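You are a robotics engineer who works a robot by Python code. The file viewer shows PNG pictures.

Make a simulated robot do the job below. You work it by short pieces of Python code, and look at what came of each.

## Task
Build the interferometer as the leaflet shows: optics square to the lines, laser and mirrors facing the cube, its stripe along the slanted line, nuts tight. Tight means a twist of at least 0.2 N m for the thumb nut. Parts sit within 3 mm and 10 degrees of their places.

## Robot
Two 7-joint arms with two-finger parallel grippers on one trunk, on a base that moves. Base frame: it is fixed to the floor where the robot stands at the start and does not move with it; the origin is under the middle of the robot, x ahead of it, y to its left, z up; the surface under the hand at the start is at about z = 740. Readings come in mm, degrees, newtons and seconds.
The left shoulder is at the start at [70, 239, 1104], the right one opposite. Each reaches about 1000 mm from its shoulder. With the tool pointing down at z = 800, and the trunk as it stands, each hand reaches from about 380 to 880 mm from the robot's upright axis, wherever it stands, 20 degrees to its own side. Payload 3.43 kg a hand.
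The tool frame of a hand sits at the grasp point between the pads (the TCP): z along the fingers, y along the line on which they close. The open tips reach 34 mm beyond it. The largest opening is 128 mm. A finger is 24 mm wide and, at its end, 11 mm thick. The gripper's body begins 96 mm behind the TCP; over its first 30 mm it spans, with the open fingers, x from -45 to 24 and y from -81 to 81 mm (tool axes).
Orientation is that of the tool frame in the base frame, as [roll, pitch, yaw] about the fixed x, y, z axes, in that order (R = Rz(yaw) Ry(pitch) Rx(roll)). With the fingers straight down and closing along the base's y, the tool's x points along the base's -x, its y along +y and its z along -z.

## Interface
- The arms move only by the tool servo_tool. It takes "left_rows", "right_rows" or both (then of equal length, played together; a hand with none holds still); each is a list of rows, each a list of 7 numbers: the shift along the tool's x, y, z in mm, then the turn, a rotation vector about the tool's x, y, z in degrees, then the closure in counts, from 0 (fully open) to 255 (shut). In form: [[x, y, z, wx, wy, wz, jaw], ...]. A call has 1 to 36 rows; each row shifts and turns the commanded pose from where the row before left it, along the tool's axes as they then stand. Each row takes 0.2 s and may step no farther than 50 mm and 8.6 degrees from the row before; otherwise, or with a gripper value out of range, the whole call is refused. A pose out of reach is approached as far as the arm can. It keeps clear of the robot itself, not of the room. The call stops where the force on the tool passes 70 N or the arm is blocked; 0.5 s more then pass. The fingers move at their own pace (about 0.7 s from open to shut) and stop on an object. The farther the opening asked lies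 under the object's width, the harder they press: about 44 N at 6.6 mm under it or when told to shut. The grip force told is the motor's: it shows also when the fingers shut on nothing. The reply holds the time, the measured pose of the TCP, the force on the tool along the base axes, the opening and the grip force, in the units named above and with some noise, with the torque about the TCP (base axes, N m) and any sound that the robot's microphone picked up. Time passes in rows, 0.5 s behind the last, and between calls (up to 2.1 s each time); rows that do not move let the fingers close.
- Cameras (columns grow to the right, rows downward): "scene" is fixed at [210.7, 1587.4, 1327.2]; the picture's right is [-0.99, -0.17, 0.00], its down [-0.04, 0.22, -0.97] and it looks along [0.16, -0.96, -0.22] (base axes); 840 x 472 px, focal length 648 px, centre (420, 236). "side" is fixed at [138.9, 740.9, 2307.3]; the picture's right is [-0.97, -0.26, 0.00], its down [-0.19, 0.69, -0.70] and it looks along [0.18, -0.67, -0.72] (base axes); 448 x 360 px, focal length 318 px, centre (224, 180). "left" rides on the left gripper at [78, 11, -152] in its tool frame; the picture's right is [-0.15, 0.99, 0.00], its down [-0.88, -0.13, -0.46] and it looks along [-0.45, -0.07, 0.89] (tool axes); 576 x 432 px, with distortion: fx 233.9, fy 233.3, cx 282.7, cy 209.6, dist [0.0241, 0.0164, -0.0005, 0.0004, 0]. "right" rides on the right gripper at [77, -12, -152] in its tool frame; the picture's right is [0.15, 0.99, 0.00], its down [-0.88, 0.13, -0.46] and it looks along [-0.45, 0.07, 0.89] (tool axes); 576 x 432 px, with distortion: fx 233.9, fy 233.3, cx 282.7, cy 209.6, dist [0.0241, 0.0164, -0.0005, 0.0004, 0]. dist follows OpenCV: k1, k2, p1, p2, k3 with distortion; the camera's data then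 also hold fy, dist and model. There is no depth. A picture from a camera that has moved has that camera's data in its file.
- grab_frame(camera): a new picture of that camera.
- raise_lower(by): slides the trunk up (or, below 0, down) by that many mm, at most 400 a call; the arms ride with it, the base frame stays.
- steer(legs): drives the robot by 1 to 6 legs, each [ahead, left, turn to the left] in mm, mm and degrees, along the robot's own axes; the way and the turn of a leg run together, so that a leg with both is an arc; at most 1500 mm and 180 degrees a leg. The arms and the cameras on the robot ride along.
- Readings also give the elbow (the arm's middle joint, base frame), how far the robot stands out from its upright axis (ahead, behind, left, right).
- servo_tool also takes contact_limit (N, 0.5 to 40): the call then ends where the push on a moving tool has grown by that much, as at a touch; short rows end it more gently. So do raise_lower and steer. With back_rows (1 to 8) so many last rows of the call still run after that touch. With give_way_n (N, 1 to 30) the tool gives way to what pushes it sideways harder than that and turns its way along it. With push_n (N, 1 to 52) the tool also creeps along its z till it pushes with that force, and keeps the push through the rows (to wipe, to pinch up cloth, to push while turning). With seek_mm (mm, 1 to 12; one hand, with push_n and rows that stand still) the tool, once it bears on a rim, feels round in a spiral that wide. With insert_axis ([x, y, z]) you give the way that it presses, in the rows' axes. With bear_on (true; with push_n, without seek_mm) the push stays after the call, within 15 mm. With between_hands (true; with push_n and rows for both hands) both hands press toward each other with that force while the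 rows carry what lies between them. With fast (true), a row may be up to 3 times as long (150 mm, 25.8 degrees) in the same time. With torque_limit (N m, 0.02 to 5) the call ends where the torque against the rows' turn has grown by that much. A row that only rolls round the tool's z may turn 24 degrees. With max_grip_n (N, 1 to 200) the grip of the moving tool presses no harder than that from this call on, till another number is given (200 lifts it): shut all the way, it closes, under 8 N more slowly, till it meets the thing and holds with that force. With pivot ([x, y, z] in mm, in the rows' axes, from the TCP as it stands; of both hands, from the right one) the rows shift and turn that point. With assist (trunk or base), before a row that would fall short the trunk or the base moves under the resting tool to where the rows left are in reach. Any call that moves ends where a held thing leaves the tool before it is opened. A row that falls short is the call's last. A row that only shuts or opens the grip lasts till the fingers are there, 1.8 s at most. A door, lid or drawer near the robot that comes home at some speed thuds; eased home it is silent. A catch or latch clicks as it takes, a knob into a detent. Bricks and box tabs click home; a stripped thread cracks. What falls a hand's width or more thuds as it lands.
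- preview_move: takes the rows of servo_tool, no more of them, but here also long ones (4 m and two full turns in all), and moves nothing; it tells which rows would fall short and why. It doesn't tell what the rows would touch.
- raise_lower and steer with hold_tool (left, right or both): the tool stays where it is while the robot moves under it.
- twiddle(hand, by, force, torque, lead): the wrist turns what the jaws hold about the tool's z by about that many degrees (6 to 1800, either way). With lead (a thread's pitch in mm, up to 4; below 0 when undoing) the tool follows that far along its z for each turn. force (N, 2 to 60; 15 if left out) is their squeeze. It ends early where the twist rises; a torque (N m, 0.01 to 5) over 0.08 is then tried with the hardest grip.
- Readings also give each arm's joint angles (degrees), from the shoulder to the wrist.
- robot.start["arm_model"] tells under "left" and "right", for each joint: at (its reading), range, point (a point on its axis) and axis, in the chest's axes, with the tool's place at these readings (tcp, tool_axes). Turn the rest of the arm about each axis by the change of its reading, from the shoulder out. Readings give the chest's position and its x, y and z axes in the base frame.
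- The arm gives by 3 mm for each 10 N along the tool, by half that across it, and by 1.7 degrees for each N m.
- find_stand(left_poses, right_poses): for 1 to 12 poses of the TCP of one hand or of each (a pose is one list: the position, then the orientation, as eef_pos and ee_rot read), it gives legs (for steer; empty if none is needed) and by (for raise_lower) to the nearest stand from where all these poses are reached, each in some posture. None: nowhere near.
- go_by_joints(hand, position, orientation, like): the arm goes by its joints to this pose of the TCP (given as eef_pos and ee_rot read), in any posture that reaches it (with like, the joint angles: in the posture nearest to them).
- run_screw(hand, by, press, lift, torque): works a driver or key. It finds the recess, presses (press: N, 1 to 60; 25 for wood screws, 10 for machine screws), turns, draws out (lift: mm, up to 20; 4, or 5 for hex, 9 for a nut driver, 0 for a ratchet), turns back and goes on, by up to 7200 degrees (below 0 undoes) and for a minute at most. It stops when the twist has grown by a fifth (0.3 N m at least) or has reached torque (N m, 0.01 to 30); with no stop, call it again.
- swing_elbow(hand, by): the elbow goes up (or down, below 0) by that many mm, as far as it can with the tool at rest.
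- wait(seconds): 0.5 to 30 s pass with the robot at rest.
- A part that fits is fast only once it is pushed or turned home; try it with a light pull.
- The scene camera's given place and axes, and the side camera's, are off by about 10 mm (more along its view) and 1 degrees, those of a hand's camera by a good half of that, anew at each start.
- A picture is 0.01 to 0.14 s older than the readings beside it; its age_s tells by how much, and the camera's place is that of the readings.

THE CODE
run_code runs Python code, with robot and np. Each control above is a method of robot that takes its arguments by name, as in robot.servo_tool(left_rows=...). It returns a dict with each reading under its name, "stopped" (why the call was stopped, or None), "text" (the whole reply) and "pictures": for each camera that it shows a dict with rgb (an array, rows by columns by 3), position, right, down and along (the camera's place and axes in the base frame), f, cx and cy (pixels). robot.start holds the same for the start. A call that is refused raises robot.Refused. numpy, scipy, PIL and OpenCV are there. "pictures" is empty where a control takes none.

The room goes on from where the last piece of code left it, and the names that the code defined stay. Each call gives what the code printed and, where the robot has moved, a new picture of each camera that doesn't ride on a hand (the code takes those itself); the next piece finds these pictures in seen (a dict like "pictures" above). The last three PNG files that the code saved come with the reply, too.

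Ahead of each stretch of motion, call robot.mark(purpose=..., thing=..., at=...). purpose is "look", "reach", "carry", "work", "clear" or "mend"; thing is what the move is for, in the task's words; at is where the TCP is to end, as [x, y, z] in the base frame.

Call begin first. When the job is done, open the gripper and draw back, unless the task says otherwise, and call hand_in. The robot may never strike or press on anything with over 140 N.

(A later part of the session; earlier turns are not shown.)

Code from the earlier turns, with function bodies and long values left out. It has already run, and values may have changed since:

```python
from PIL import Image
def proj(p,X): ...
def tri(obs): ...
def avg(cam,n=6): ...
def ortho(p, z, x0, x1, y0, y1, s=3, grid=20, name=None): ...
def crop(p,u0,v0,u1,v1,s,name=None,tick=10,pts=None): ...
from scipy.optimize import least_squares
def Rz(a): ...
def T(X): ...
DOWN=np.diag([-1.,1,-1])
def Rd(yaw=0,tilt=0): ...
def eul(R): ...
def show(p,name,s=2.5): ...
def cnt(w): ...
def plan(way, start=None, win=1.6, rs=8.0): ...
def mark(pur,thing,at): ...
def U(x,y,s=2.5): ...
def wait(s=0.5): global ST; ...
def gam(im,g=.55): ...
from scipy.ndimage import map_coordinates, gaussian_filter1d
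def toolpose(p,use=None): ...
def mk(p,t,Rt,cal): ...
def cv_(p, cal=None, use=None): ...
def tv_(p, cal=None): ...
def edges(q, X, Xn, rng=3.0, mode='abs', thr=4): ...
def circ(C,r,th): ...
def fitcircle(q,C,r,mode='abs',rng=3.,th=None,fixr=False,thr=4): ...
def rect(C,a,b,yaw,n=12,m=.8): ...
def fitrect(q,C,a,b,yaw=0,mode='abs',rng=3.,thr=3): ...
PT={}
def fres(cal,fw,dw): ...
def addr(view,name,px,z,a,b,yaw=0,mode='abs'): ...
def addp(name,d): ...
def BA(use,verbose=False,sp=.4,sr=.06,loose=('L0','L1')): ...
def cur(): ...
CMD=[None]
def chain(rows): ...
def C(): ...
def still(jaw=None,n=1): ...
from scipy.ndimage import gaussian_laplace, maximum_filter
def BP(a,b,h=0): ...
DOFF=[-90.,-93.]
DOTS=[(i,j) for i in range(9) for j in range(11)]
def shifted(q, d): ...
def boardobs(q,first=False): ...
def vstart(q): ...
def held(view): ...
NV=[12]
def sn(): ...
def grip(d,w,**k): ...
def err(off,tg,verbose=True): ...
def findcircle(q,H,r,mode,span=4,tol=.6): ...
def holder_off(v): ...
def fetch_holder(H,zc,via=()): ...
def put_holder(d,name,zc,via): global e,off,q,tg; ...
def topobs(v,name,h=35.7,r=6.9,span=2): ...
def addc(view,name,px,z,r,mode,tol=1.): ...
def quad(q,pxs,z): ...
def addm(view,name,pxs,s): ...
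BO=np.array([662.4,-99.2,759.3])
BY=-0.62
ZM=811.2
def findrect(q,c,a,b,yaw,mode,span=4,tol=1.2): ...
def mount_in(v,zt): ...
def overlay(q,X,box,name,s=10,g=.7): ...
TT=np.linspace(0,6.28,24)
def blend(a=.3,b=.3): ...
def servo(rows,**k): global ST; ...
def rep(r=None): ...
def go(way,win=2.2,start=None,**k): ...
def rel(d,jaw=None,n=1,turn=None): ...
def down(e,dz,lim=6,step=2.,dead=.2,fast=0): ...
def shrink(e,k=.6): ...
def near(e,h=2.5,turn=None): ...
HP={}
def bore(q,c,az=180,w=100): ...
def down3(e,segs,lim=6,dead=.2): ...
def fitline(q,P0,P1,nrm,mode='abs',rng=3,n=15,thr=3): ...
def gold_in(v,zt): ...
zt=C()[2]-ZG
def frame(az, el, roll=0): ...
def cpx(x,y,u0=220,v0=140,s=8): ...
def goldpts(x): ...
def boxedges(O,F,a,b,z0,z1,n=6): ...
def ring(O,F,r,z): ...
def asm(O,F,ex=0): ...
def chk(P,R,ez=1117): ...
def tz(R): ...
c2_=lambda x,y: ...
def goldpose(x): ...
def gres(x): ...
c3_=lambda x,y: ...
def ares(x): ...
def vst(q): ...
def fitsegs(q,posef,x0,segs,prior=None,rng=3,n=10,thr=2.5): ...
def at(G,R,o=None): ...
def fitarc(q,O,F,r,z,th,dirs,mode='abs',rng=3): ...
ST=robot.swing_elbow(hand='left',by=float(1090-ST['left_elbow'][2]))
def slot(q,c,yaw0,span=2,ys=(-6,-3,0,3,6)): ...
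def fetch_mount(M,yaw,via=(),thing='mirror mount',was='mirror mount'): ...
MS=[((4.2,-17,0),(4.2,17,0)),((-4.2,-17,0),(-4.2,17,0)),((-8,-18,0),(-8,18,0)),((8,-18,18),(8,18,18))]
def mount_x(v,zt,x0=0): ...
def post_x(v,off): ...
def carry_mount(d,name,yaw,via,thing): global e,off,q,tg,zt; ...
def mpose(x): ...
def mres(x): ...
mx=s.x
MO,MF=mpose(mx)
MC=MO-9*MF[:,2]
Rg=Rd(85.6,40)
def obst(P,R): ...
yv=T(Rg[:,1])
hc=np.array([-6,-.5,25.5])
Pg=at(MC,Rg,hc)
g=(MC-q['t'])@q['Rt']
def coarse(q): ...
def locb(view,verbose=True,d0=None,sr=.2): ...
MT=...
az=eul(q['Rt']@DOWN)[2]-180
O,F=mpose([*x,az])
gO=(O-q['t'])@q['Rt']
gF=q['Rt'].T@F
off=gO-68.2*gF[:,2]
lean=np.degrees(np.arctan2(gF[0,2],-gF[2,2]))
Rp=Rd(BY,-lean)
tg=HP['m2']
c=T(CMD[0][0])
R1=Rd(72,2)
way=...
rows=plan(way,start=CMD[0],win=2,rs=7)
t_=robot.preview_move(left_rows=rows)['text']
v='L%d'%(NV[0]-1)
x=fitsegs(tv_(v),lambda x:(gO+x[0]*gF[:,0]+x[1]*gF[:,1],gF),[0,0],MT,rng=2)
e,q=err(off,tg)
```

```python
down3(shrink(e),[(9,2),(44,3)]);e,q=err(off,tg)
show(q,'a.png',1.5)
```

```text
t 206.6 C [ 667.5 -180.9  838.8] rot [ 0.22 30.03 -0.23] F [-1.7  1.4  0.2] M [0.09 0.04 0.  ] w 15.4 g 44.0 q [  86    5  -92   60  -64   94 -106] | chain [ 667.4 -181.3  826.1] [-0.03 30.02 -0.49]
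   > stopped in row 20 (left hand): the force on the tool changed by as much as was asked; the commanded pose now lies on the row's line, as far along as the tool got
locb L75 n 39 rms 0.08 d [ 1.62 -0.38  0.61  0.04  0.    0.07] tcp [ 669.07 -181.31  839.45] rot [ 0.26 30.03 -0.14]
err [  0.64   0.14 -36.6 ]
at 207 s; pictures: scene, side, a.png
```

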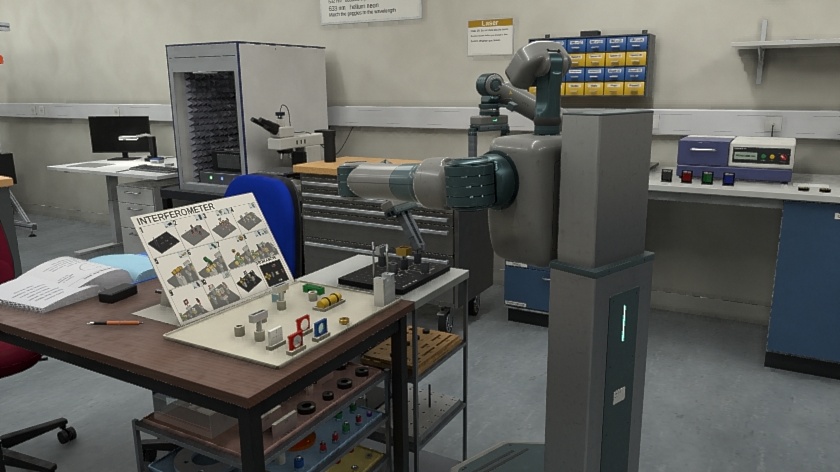

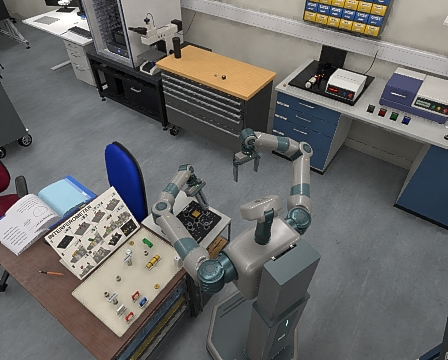

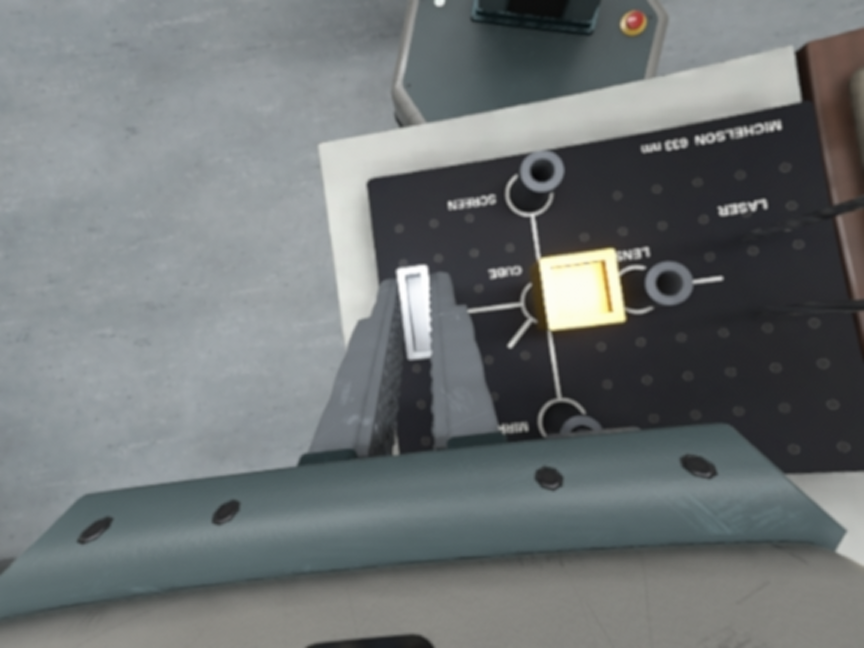

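```python
M=PT['M2']+[-1,0,0];c=T(CMD[0][0]); mark('clear','mirror mount',(c[0],c[1],888)); servo(still(cnt(34)))
mark('reach','lens mount',(M[0],M[1],806))
go([((c[0]+5,c[1],890),None,24),((765,0,895),Rd(0),42,cnt(50)),((M[0],M[1],880),Rd(0),45,cnt(70)),((M[0],M[1],810),Rd(0),22)])
v=sn();q=cv_(v);f=slot(q,M,0,6,(0,));d=f[0]-q['t'];print(v,f,d);show(q,'a.png',2)
```

```text
t 207.2 C [ 668.9 -181.9  838.8] rot [ 0.23 30.12 -0.23] F [-0.7  1.3  0.4] M [ 0.02  0.01 -0.03] w 34.1 g 0.1 q [  86    5  -92   60  -64   94 -106] | chain [ 667.5 -180.9  838.8] [ 0.03 30.03 -0.42]
   > left_mean force: [-0.23, 0.27, 0.46]
aim [780.52 330.1  810.  ]
t 212.7 C [783.3 331.5 808. ] rot [-0.3  -0.04 -0.18] F [0.4 0.5 0.6] M [ 0.   -0.03  0.  ] w 67.9 g 0.1 q [  92   69 -101  104  -92   80 -126] | chain [780.5 330.1 810. ] [0. 0. 0.]
L76 (array([781.27, 329.9 , 811.06]), array([ 8.37, 40.29,  0.33]), np.float64(0.08), array([12, 12, 12, 12])) [-2.05 -1.61  3.04]
at 213 s; pictures: scene, side, a.png
```

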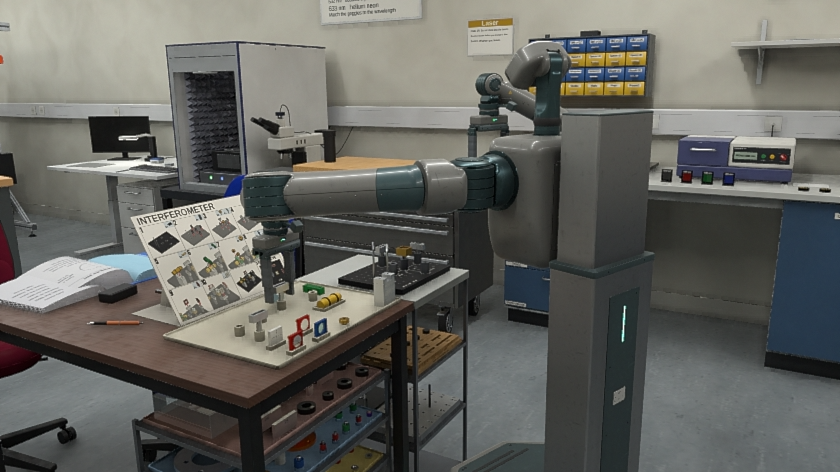

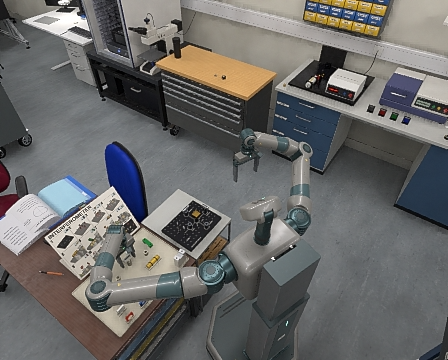

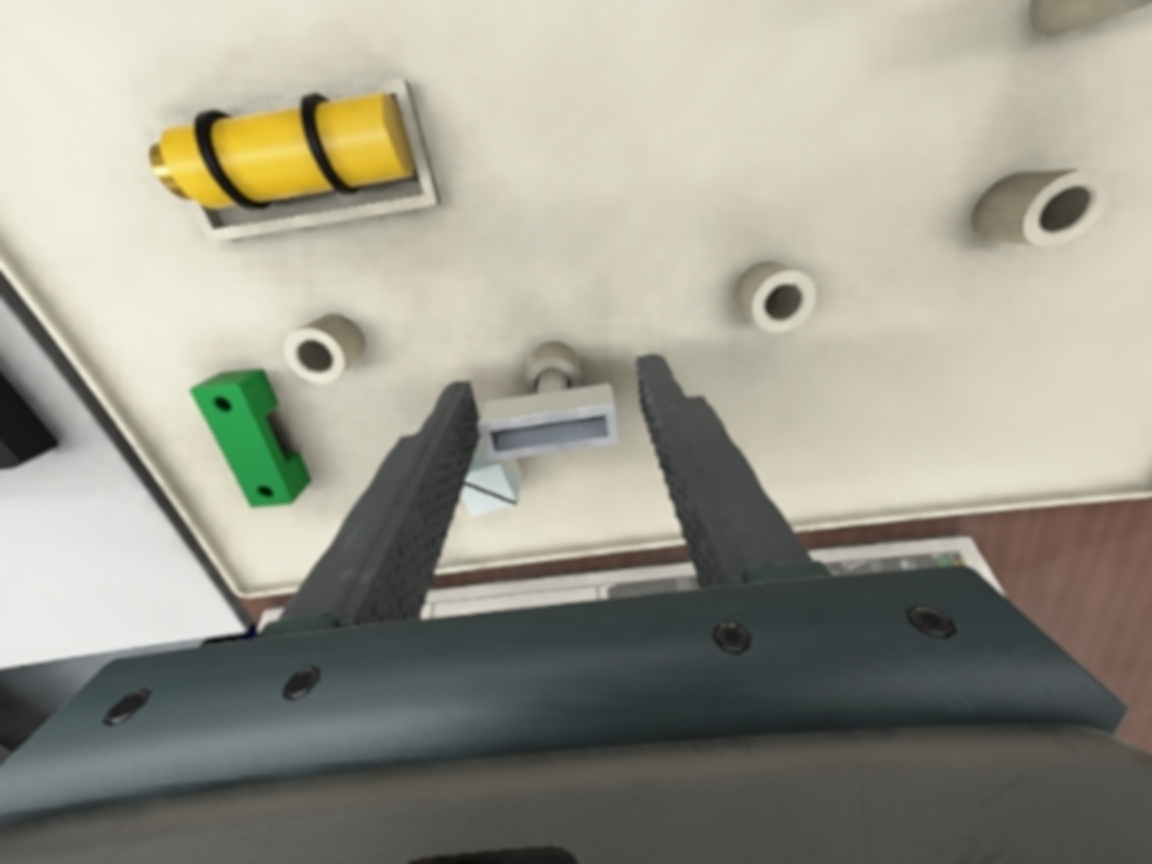

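```python
def mount_x(v,zt,x0):
    x=fitsegs(tv_(v),lambda x:(np.array([x[0],0,zt]),np.eye(3)),[x0],MS,rng=2)[0];return x
def carry_mount(d,name,yaw,via,thing):
    global off,tg,e,q,zt
    W=C()+d; grip((d[0]*.55,d[1]*.55,d[2]-4),60)
    v=sn(); qq=cv_(v); x0=((W-qq['t'])@qq['Rt'])[0]; zt=C()[2]-ZM-.3; x=mount_x(v,zt,x0); print('x0',x0); assert 45<ST['left_grip_width']<50 and abs(x-x0)<2.5
    off=np.array([x+.3,-.1,zt+68.2]);tg=HP[name];R_=Rd(yaw+BY);tgt=at(tg+[0,0,13],R_,off);c=T(CMD[0][0])
    mark('carry',thing,tgt-[0,0,49])
    go([((c[0],c[1],862),None,20)]+[(x_[0],Rd(x_[1]),x_[2]) for x_ in via]+[(tgt+[0,0,12],R_,18),(tgt,R_,10)])
    assert ST['stopped'] is None
    e,q=err(off,tg);v='L%d'%(NV[0]-1);mount_x(v,zt,x);post_x(v,off);print(off);show(q,'a.png',2)
    overlay(q,np.r_[circ(tg,6.9,TT),circ(tg,12,TT),circ(q['t']+q['Rt']@off,6,TT)],(235,145,325,240),'b.png',11)
carry_mount(d,'lens',90,[((780,70,855),70,32),((748,-18,862),89,20)],'lens mount')
```

```text
t 214.0 C [782.  329.8 807.6] rot [-0.18  0.13 -0.15] F [ 0.6  0.6 -0.4] M [ 0.03 -0.01 -0.01] w 47.6 g 43.6 q [  92   69 -101  104  -92   80 -126] | chain [780.2 329.6 808.4] [-0.07 -0.01 -0.04]
   > left_mean force: [0.06, 0.12, 0.38]
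fit [0.9] res [ 0.    0.   -0.39  0.31] [10 10  9 10]
x0 0.7841263980501055
aim [663.41 -38.   870.47]
t 220.1 C [662.4 -39.7 869.5] rot [-0.01 -0.03 89.13] F [-1.3  0.4 -0.9] M [ 0.01 -0.04  0.  ] w 47.6 g 44.0 q [ 96  27 -98 108 -87  83   9] | chain [663.4 -38.  870.5] [-0.    0.   89.38]
locb L78 n 28 rms 0.11 d [ 0.64 -0.55 -0.43  0.01 -0.03  0.07] tcp [663.03 -40.3  869.11] rot [-0.05 -0.04 89.2 ]
err [-0.34 -2.26 11.65]
fit [0.77] res [-0.09 -0.18  0.12  0.16] [10 10 10 10]
post end (array([ 3.61,  0.51, 64.27]), np.float64(6.0), np.float64(0.12), 16)
[ 1.2  -0.1  64.27]
at 220 s; pictures: scene, side, a.png, b.png
```

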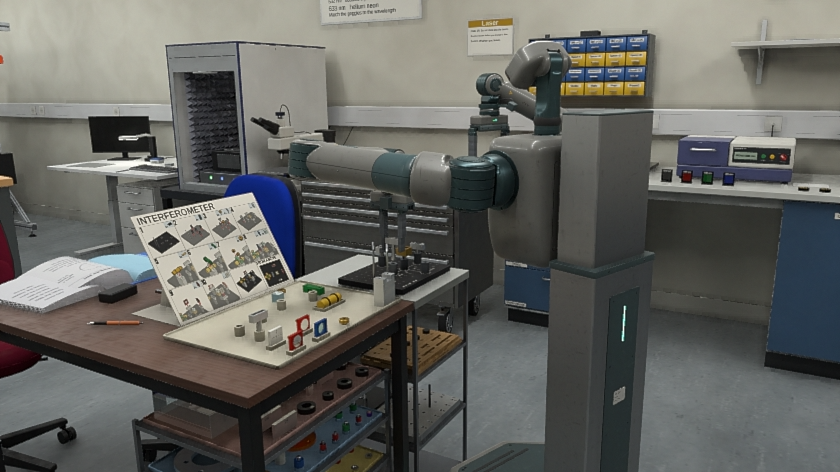

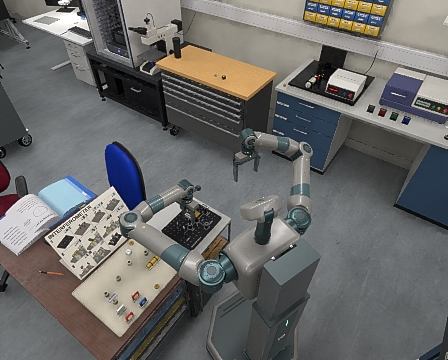

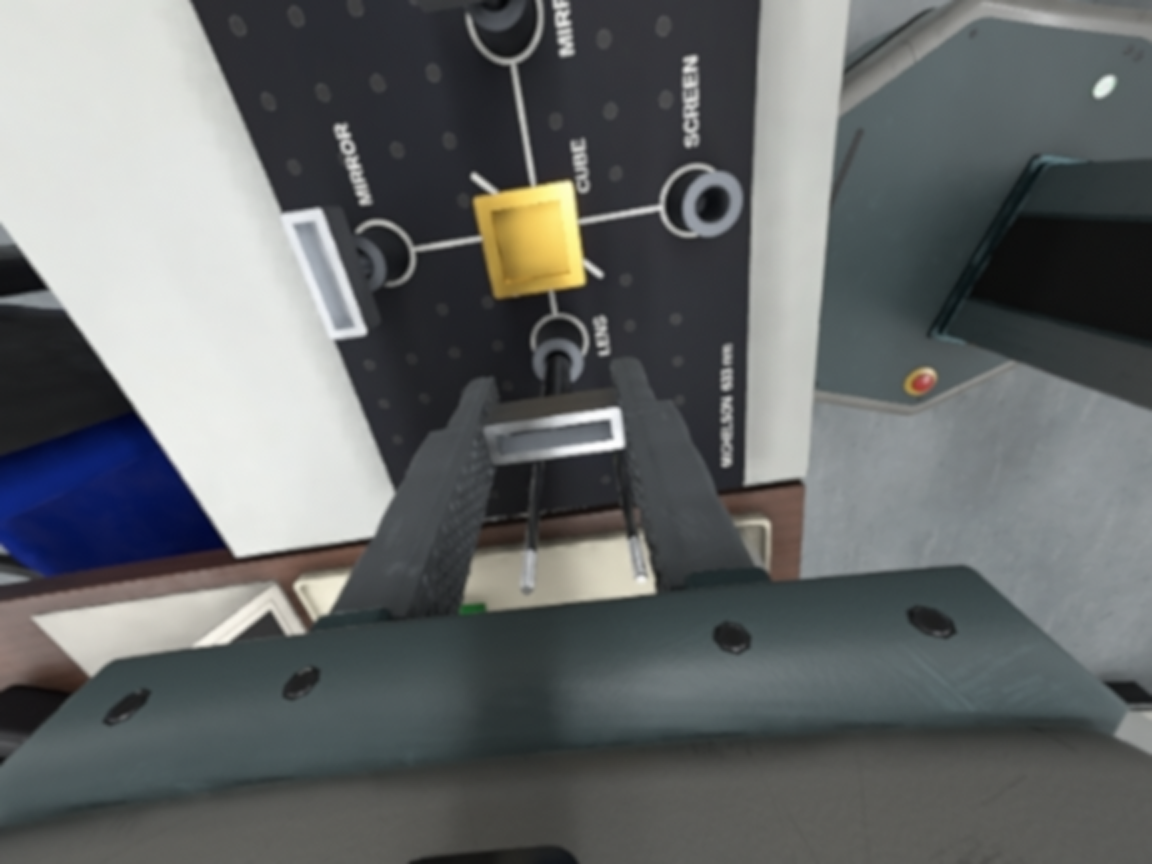

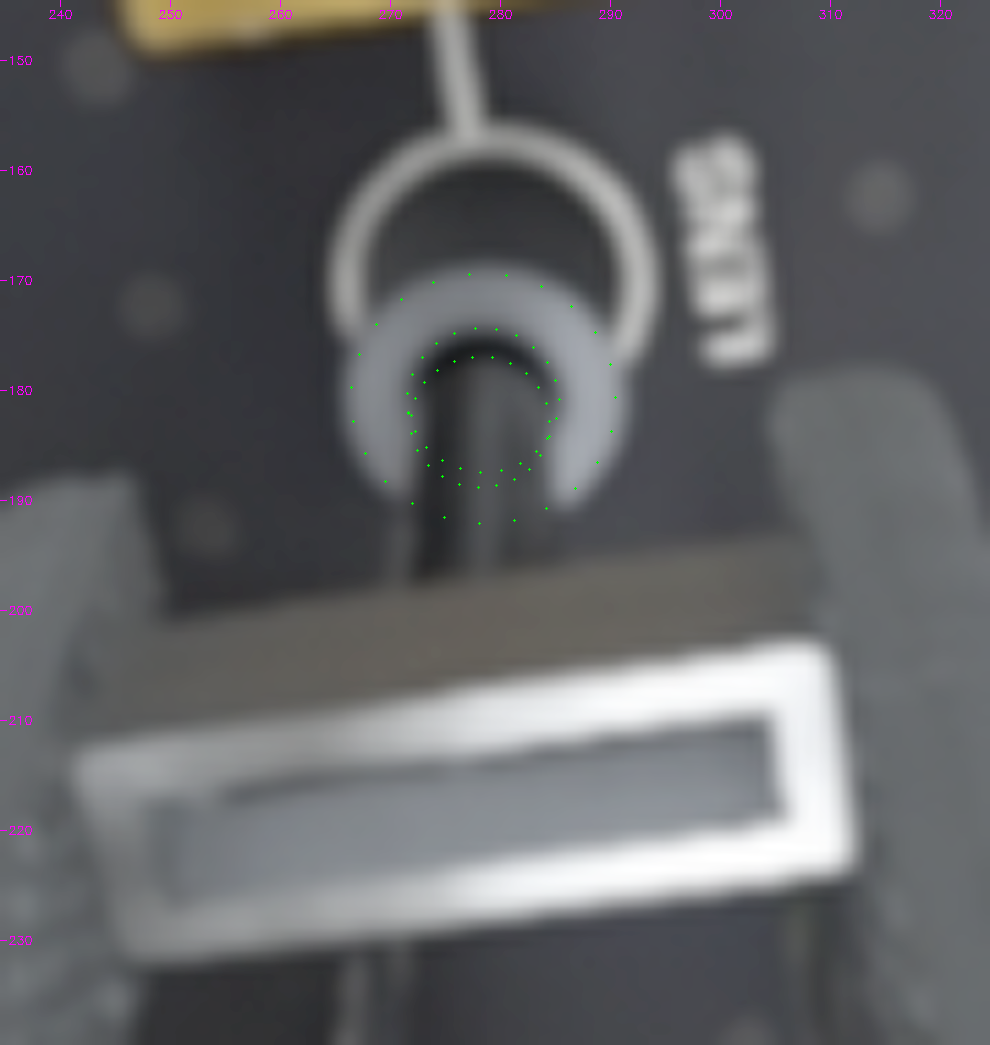

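```python
off[0]=.9;e=q['t']+q['Rt']@off-tg
near(shrink(e),3);e,q=err(off,tg)
down3(shrink(e),[(9,2),(44,3)]);e,q=err(off,tg)
show(q,'a.png',1.5)
```

```text
t 221.1 C [663.3 -38.  861.2] rot [-0.    0.07 89.17] F [ 1.   0.3 -1.5] M [ 0.   -0.01 -0.04] w 47.6 g 44.3 q [ 95  27 -98 108 -87  83   9] | chain [663.3 -37.2 861.5] [-0.   -0.01 89.32]
locb L79 n 26 rms 0.1 d [ 0.72 -0.93 -0.21  0.2   0.05  0.02] tcp [664.   -38.98 860.99] rot [ 0.05 -0.13 89.19]
err [ 0.53 -0.54  3.52]
t 225.5 C [662.1 -36.9 821.3] rot [ 0.18  0.01 89.17] F [-1.1  0.1  0.7] M [-0.    0.04  0.  ] w 47.6 g 44.1 q [  92   27 -100  107  -91   81    9] | chain [663.1 -37.2 807.9] [-0.    0.01 89.28]
   > stopped in row 19 (left hand): the force on the tool changed by as much as was asked; the commanded pose now lies on the row's line, as far along as the tool got
locb L80 n 27 rms 0.09 d [ 1.68 -1.63  0.18  0.12  0.    0.03] tcp [663.82 -38.58 821.43] rot [ 0.18 -0.12 89.2 ]
err [  0.21  -0.14 -36.03]
at 226 s; pictures: scene, side, a.png
```

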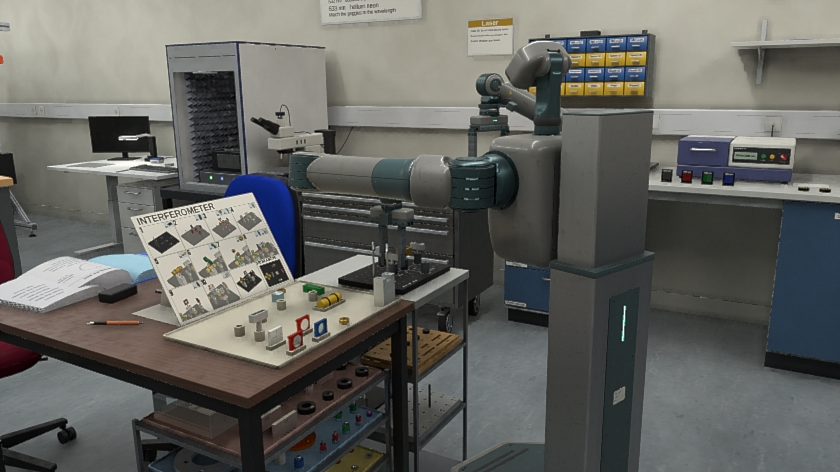

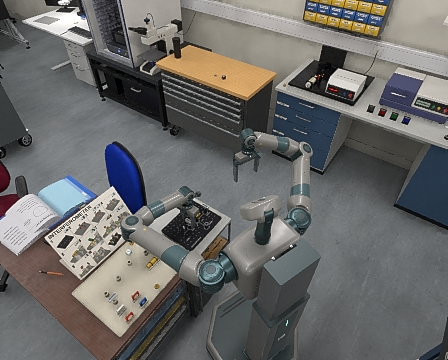

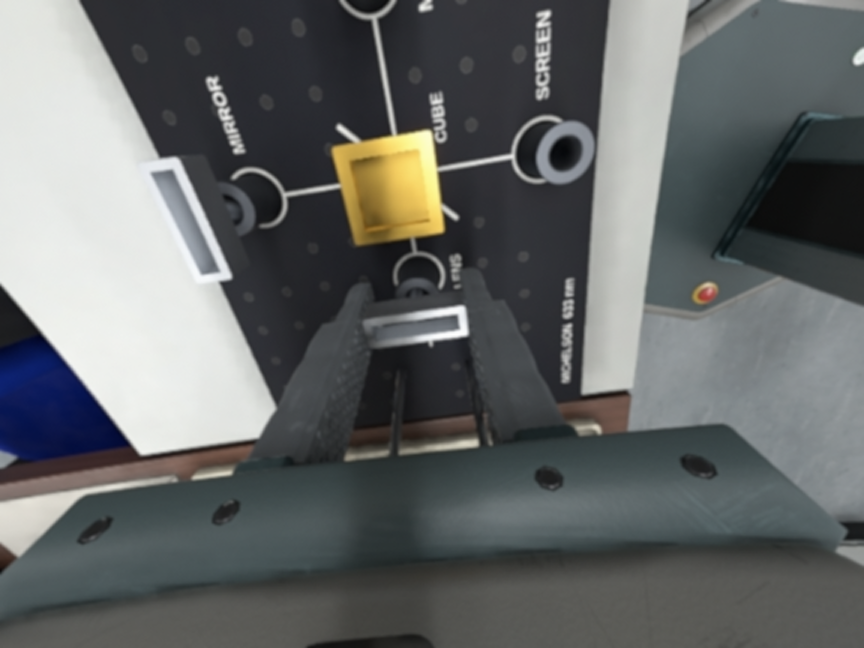

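```python
M=PT['M3']+[-1.5,0,0];c=T(CMD[0][0]); mark('clear','lens mount',(c[0],c[1],935)); servo(still(cnt(66)))
mark('reach','screen mount',(M[0],M[1],806))
go([((c[0],c[1],938),None,30),((668,100,935),Rd(62),42),((M[0],M[1],882),Rd(0),45,cnt(70)),((M[0],M[1],810),Rd(0),22)])
v=sn();q=cv_(v);f=slot(q,M,0,6,(0,));d=f[0]-q['t'];print(v,f,d);show(q,'c.png',2)
assert np.abs(d[:2]).max()<6 and f[2]<.25
carry_mount(d,'screen',0,[((645,350,865),0,36),((605,215,898),0,36),((596,90,898),0,30)],'screen mount')
```

```text
t 226.1 C [662.3 -36.9 821.2] rot [ 0.15 -0.04 89.17] F [ 0.9 -0.1 -0.3] M [-0.03  0.01 -0.01] w 66.5 g 0.1 q [  92   27 -100  107  -91   81    9] | chain [662.1 -36.9 821.3] [ 0.04  0.01 89.25]
   > left_mean force: [0.06, 0.24, 0.03]
aim [678.97 516.63 810.  ]
t 231.7 C [680.7 516.4 807.7] rot [-0.2  -0.15  0.23] F [ 0.4  0.5 -0.3] M [-0.01  0.01  0.  ] w 69.5 g 0.0 q [  93   96 -103  112  -94   81 -144] | chain [679.  516.6 810. ] [-0.  0. -0.]
L81 (array([679.75, 517.74, 811.2 ]), array([ 8.41, 40.28,  0.19]), np.float64(0.07), array([12, 12, 12, 12])) [-0.94  1.33  3.46]
t 233.3 C [680.7 516.8 807.4] rot [-0.35 -0.03  0.12] F [-0.3 -0.1  1. ] M [0.   0.   0.01] w 47.8 g 43.8 q [  93   96 -103  112  -94   81 -144] | chain [679.  517.3 808.8] [-0.05 -0.04  0.06]
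   > left_mean force: [0.06, 0.34, 0.66]
fit [0.84] res [ 0.05  0.08 -0.48  0.14] [10 10  8  9]
x0 0.8928143095524699
aim [587.31 -98.25 870.31]
t 240.8 C [585.7 -99.1 871.2] rot [-0.19 -0.29 -0.67] F [ 0.9  0.5 -0.2] M [ 0.02 -0.02  0.  ] w 47.7 g 43.1 q [ 95  17 -95 111 -88  85 -68] | chain [587.3 -98.2 870.3] [ 0.    0.   -0.62]
locb L83 n 23 rms 0.11 d [-0.13  0.76 -0.88  0.01 -0.1  -0.13] tcp [585.57 -98.38 870.35] rot [-0.17 -0.39 -0.8 ]
err [-1.31 -0.32 13.03]
fit [0.58] res [ 0.   -0.23  0.5   0.  ] [ 0 10  6  0]
post end (array([ 2.89,  0.95, 64.11]), np.float64(6.0), np.float64(0.35), 16)
[ 1.14 -0.1  64.11]
at 241 s; pictures: scene, side, c.png, a.png, b.png
```

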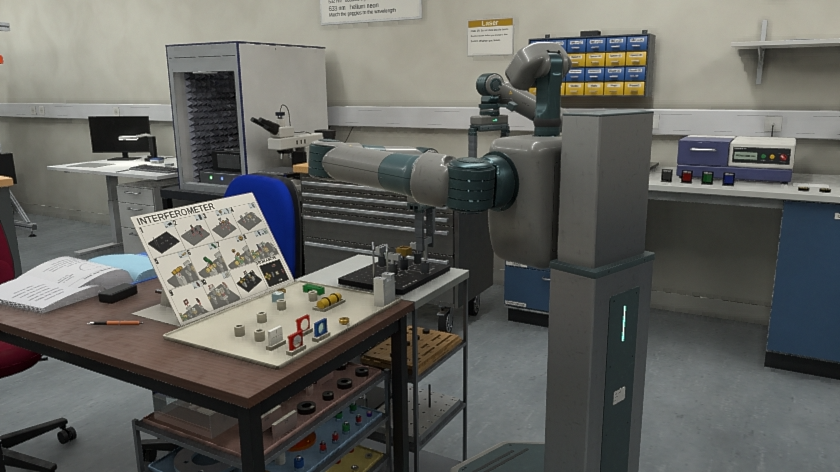

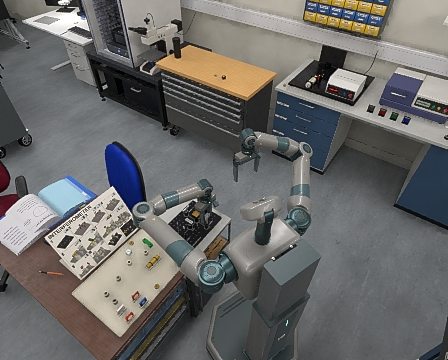

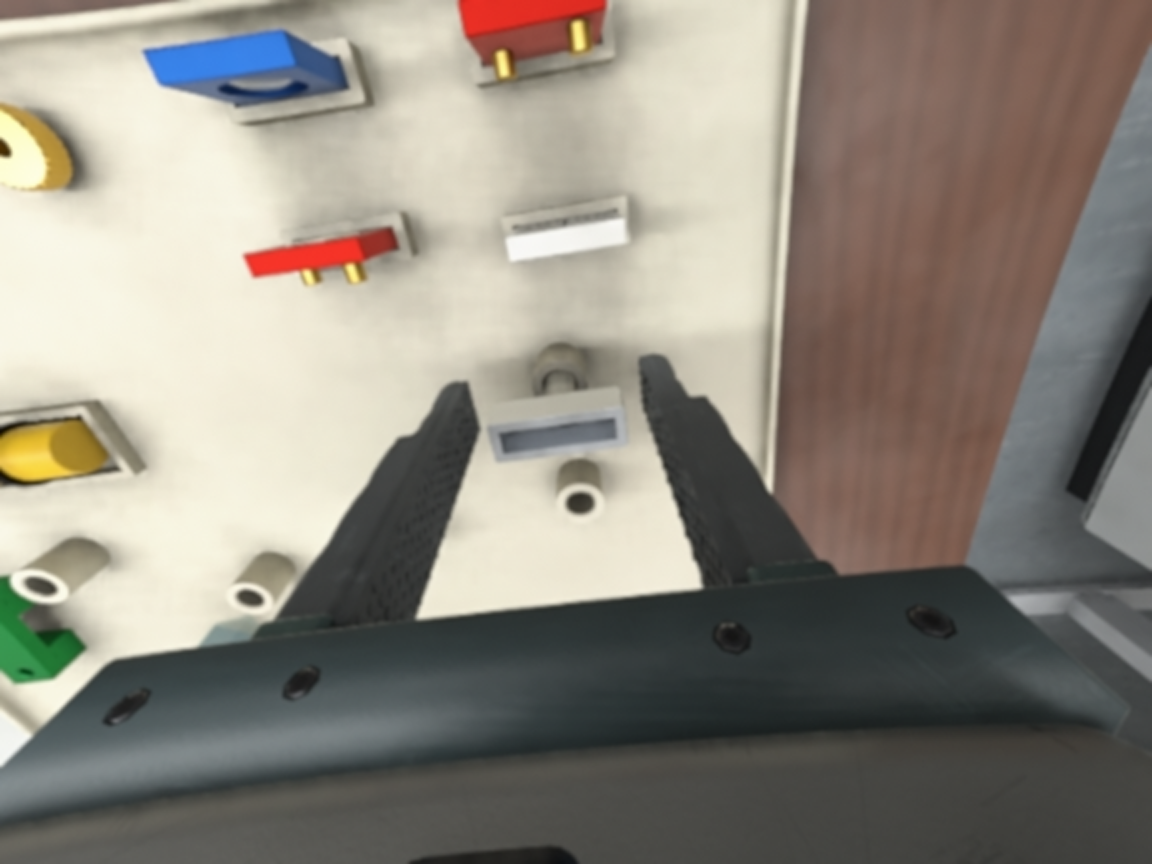

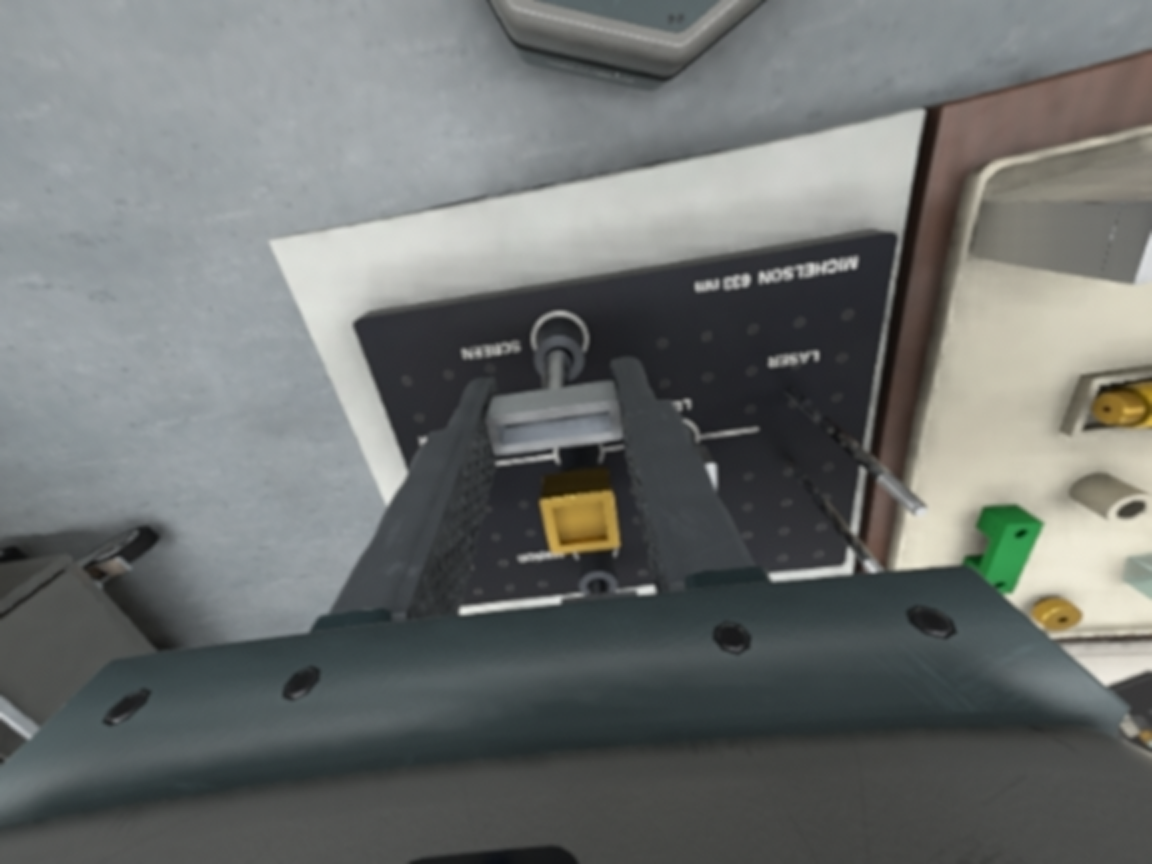

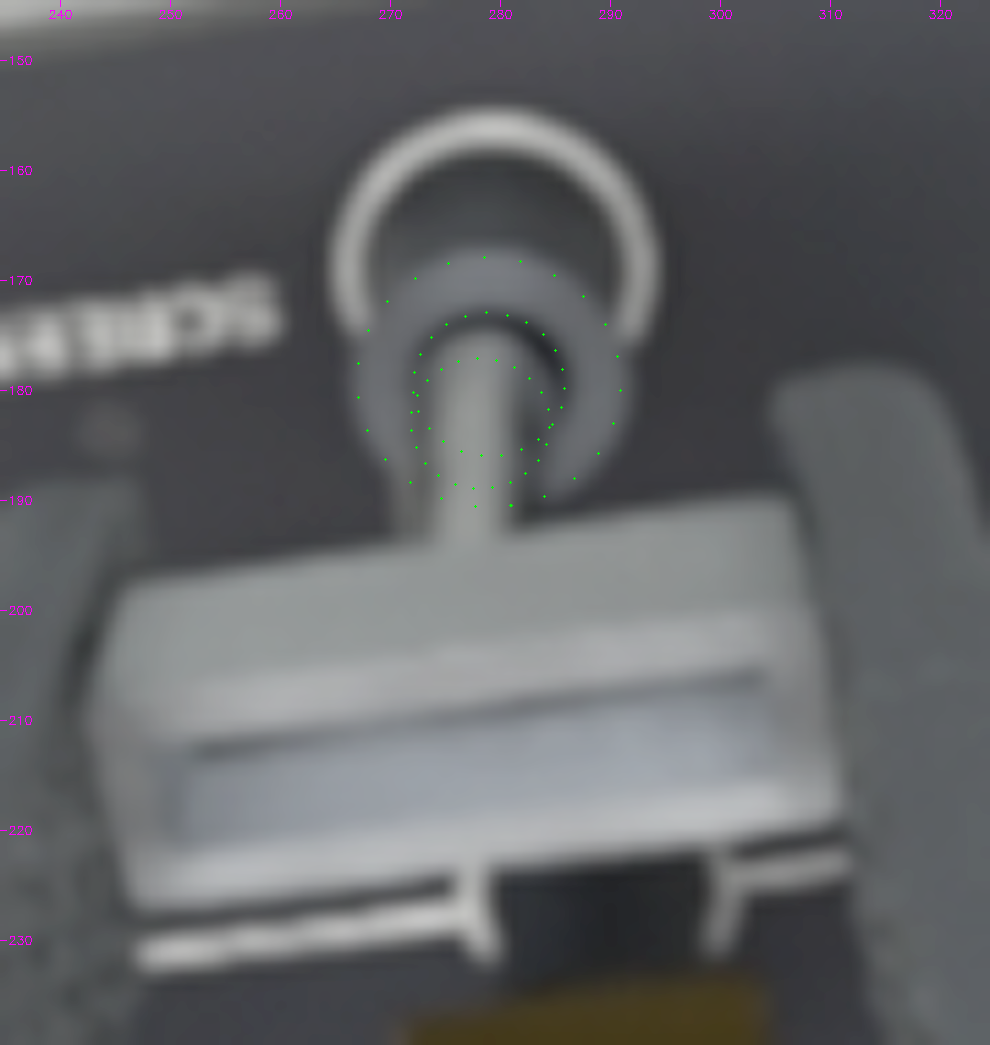

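```python
v='L83';t=tv_(v)
x=fitsegs(t,lambda x:(np.array([.84,0,x[0]]),np.eye(3)),[zt+6],MS,rng=2);print('slid',x[0]-zt)
print(findrect(t,[.84,0,x[0]],8.4,40.3,0,1,0,2))
off=np.array([.9,-.1,x[0]+68.2]);print(fitcircle(t,off,6,1,1.5,th=np.linspace(-.6,.6,12),fixr=True,thr=1.5),fitcircle(t,off,6,-1,1.5,th=np.linspace(-.6,.6,12),fixr=True,thr=1.5))
e=q['t']+q['Rt']@off-tg;print(e)
overlay(t,np.r_[boxedges(np.array([.84,0,x[0]]),np.eye(3),8,24,0,18),circ(off,6,TT)],(235,160,325,235),'b.png',11)
```

```text
fit [2.66] res [-0.14  0.07  0.17 -0.07] [10 10 10  9]
slid 6.750348932119878
(array([ 0.86, -0.32,  2.66]), array([ 8.58, 40.3 ,  0.32]), np.float64(0.11), array([12,  2, 12,  0]))
None (array([ 0.76,  0.42, 70.86]), np.float64(6.0), np.float64(0.07), 12)
[-1.03 -0.35  6.28]
at 241 s; pictures: b.png
```

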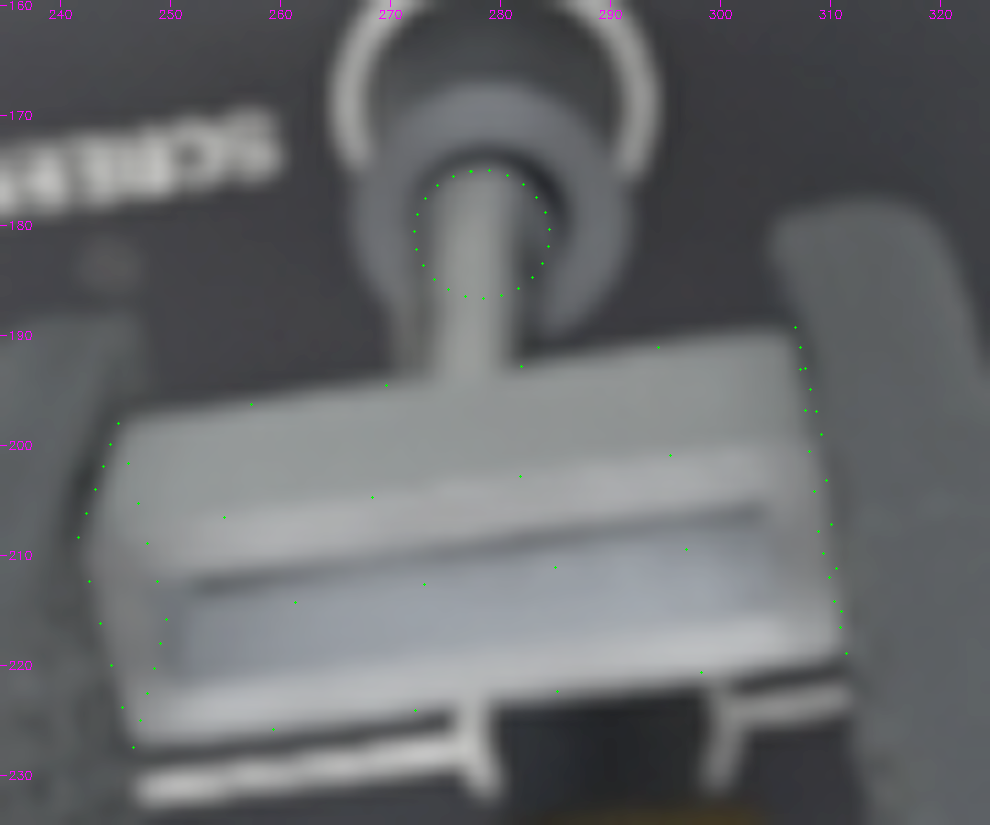

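```python
near(shrink(e),3);e,q=err(off,tg)
down3(shrink(e),[(9,2),(44,3)]);e,q=err(off,tg)
show(q,'a.png',1.5)
```

```text
t 241.9 C [587.  -98.2 867.2] rot [-0.06 -0.28 -0.76] F [-1.4 -0.5 -0.9] M [-0.    0.01  0.  ] w 47.7 g 43.1 q [ 94  17 -95 111 -88  85 -68] | chain [587.3 -98.3 867.3] [-0.05 -0.07 -0.63]
locb L84 n 22 rms 0.13 d [-0.64 -0.11 -0.18 -0.08 -0.07  0.02] tcp [586.36 -98.3  867.02] rot [-0.13 -0.35 -0.74]
err [-0.28 -0.22  2.95]
t 246.3 C [586.2 -98.3 826.1] rot [ 0.06 -0.11 -0.71] F [ 0.4 -0.3  0.4] M [ 0.04 -0.01  0.01] w 47.7 g 43.5 q [ 91  17 -97 110 -92  83 -68] | chain [587.2 -98.3 813.8] [-0.05 -0.12 -0.67]
   > stopped in row 19 (left hand): the force on the tool changed by as much as was asked; the commanded pose now lies on the row's line, as far along as the tool got
locb L85 n 22 rms 0.24 d [ 0.23 -0.58  0.87  0.04 -0.12 -0.06] tcp [586.44 -98.85 827.02] rot [ 0.1  -0.23 -0.78]
err [ -0.35  -0.49 -37.05]
at 246 s; pictures: scene, side, a.png
```

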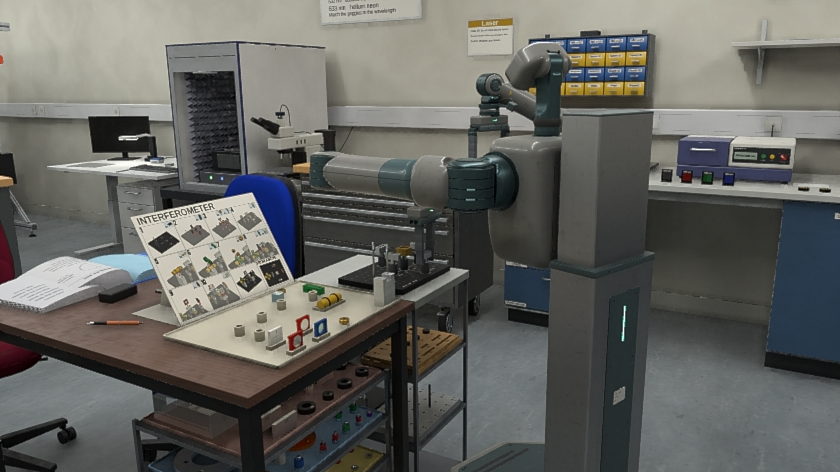

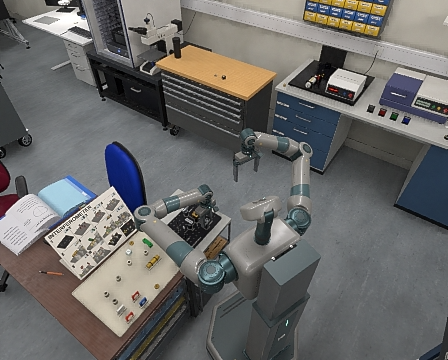

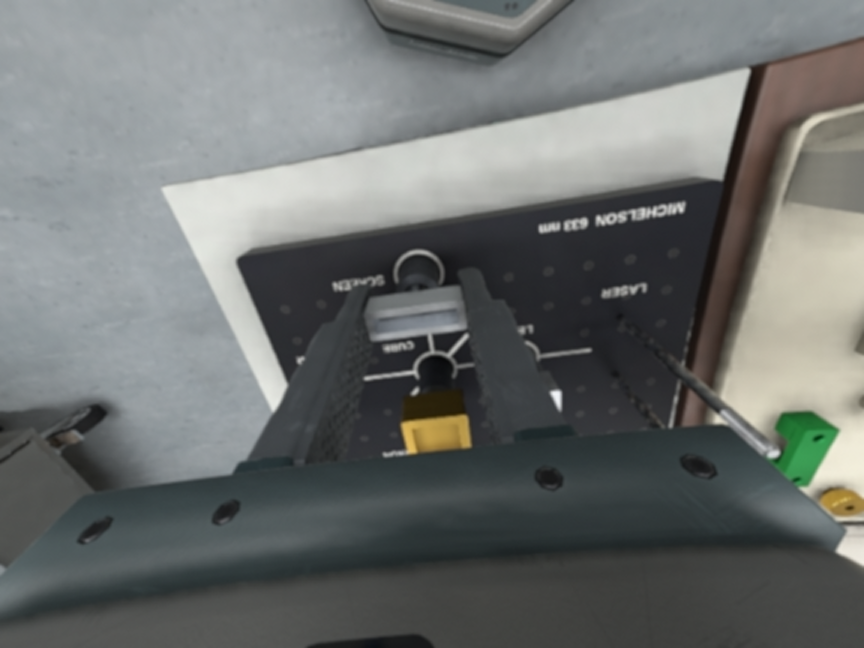

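```python
QV={v:locb(v,0) for v in('L23','L18','L35','L50','L47','L42','L6','L78','L25')}
near_={'L23':U(836,405,2),'L18':U(1106,378,2),'L50':U(1000,202,2),'L47':U(883,290,2),'L42':U(1026,312),'L78':U(641,577,2)}
far_={'L23':U(816,560,2),'L18':U(1040,541,2),'L35':U(945,174,2),'L50':U(1068,367,2),'L47':U(920,410,2),'L42':U(1011,449),'L6':U(1173,232),'L78':U(527,588,2)}
SN,en=tri([(QV[v],p) for v,p in near_.items()]);SF,ef=tri([(QV[v],p) for v,p in far_.items()]);print(SN,en,SF,ef)
print(Rz(BY).T@(SN-BO),Rz(BY).T@(SF-BO))
rows_=[]
for S_,dd in((SN,near_),(SF,far_)):
    r_=[]
    for v in('L23','L18','L50','L47','L42','L78'):
        u0,v0=(proj(QV[v],S_)[0]-12).astype(int); r_.append(crop(QV[v],u0,v0,u0+24,v0+24,10,tick=0,pts=proj(QV[v],np.r_[circ(S_,3,TT),circ(S_-[0,0,8],3,TT[::2])])))
    rows_.append(np.hstack(r_))
Image.fromarray(np.vstack(rows_)).save('a.png')
ortho(cv_('L28'),820,535,600,110,210,10,10,'b.png')
VC=(PT['Va']+PT['Vb'])/2;VY=np.degrees(np.arctan2(*(PT['Vb']-PT['Va'])[[0,1]]*[-1,1]));print(VC,VY)
chk((VC[0],VC[1],796),Rd(VY));chk((664,33,935),Rd(90))
```

```text
[640.06  31.61 871.33] [array([-0.4, -0.7]), array([ 0.5, -0.6]), array([ 0.3, -0.6]), array([-0.3,  0.2]), array([-0.2,  0.2]), array([-0.6,  0.5])] [687.93  30.9  871.32] [array([-0.9, -1.2]), array([-1. , -0.9]), array([-0. ,  0.6]), array([ 0.2, -0.8]), array([-0., -0.]), array([-0.2,  0.4]), array([-0.2, -0.3]), array([-0.5,  1.3])]
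[-23.76 130.56 112.03] [ 24.12 130.37 112.02]
[566.93 159.36 819.91] 5.765399413077627
[567. 159. 796.] [  95.   52. -111.  139. -101.   77.  -67.] 0.0 elbow [ 632.  480. 1116.] wrist [ 567.  159. 1032.]
[664  33 935] [ 91.  36. -81. 113. -85.  98.   7.] 0.0 elbow [ 674.  367. 1119.] wrist [ 664.   33. 1171.]
at 246 s; pictures: a.png, b.png
```

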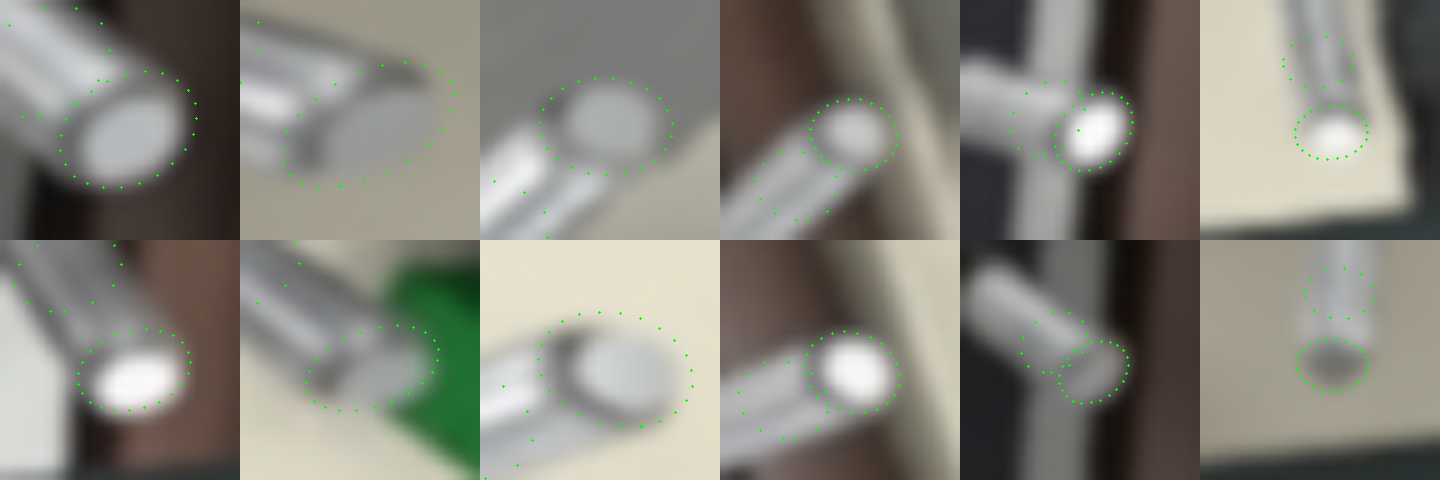

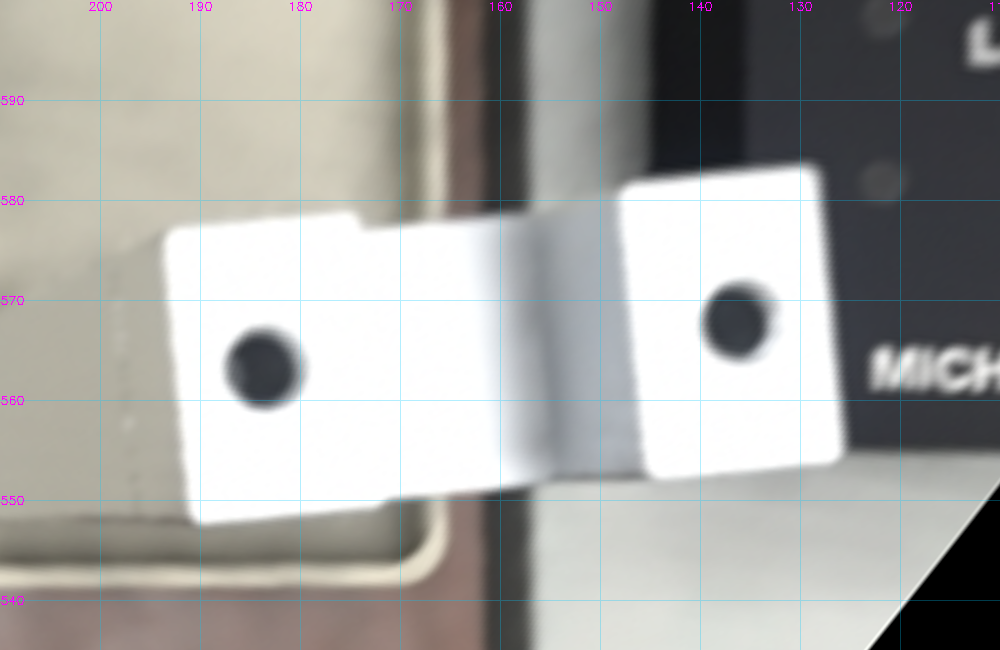

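```python
SC=BP(0.1,130.25,112)
c=T(CMD[0][0]); mark('clear','screen mount',(c[0],c[1],885)); servo(still(cnt(66)))
mark('reach','laser cradle',(VC[0],VC[1],797))
go([((c[0],c[1],890),None,26),((VC[0]-.7,VC[1],890),Rd(VY),40,cnt(90)),((VC[0]-.7,VC[1],802),Rd(VY),20)])
v=sn();q=cv_(v)
def two_holes(q,A,B_,r,mode=-1,span=4):
    a=findcircle(q,A,r,mode,span,.8);b=findcircle(q,B_,r,mode,span,.8);print(a,b);dd=b[0]-a[0]
    return (a[0]+b[0])/2,np.degrees(np.arctan2(-dd[0],dd[1])),np.linalg.norm(dd)
W,yw,sp=two_holes(q,PT['Va'],PT['Vb'],4);d=W-q['t'];print(d,yw,sp);show(q,'a.png',2)
```

```text
t 246.8 C [586.4 -98.6 826.3] rot [ 0.13 -0.1  -0.71] F [-0.1 -0.6  0.3] M [ 0.   -0.01  0.  ] w 66.5 g 0.2 q [ 91  17 -97 110 -92  83 -68] | chain [586.2 -98.3 826.1] [-0.02 -0.12 -0.68]
   > left_mean force: [-0.15, -0.15, -0.17]
aim [566.23 159.36 802.  ]
t 251.2 C [567.8 160.8 801.5] rot [-0.31  0.23  5.76] F [ 0.  -0.3  0.4] M [0.06 0.01 0.02] w 90.6 g 0.1 q [  88   54 -101  140 -100   83  -68] | chain [566.2 159.4 802. ] [-0.    0.    5.77]
(array([569.42, 136.15, 819.94]), np.float64(3.41), np.float64(0.16), 48) (array([564.95, 183.35, 819.88]), np.float64(3.65), np.float64(0.11), 48)
[-0.59 -1.04 18.36] 5.400650338912067 47.41679666688124
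at 251 s; pictures: scene, side, a.png
```

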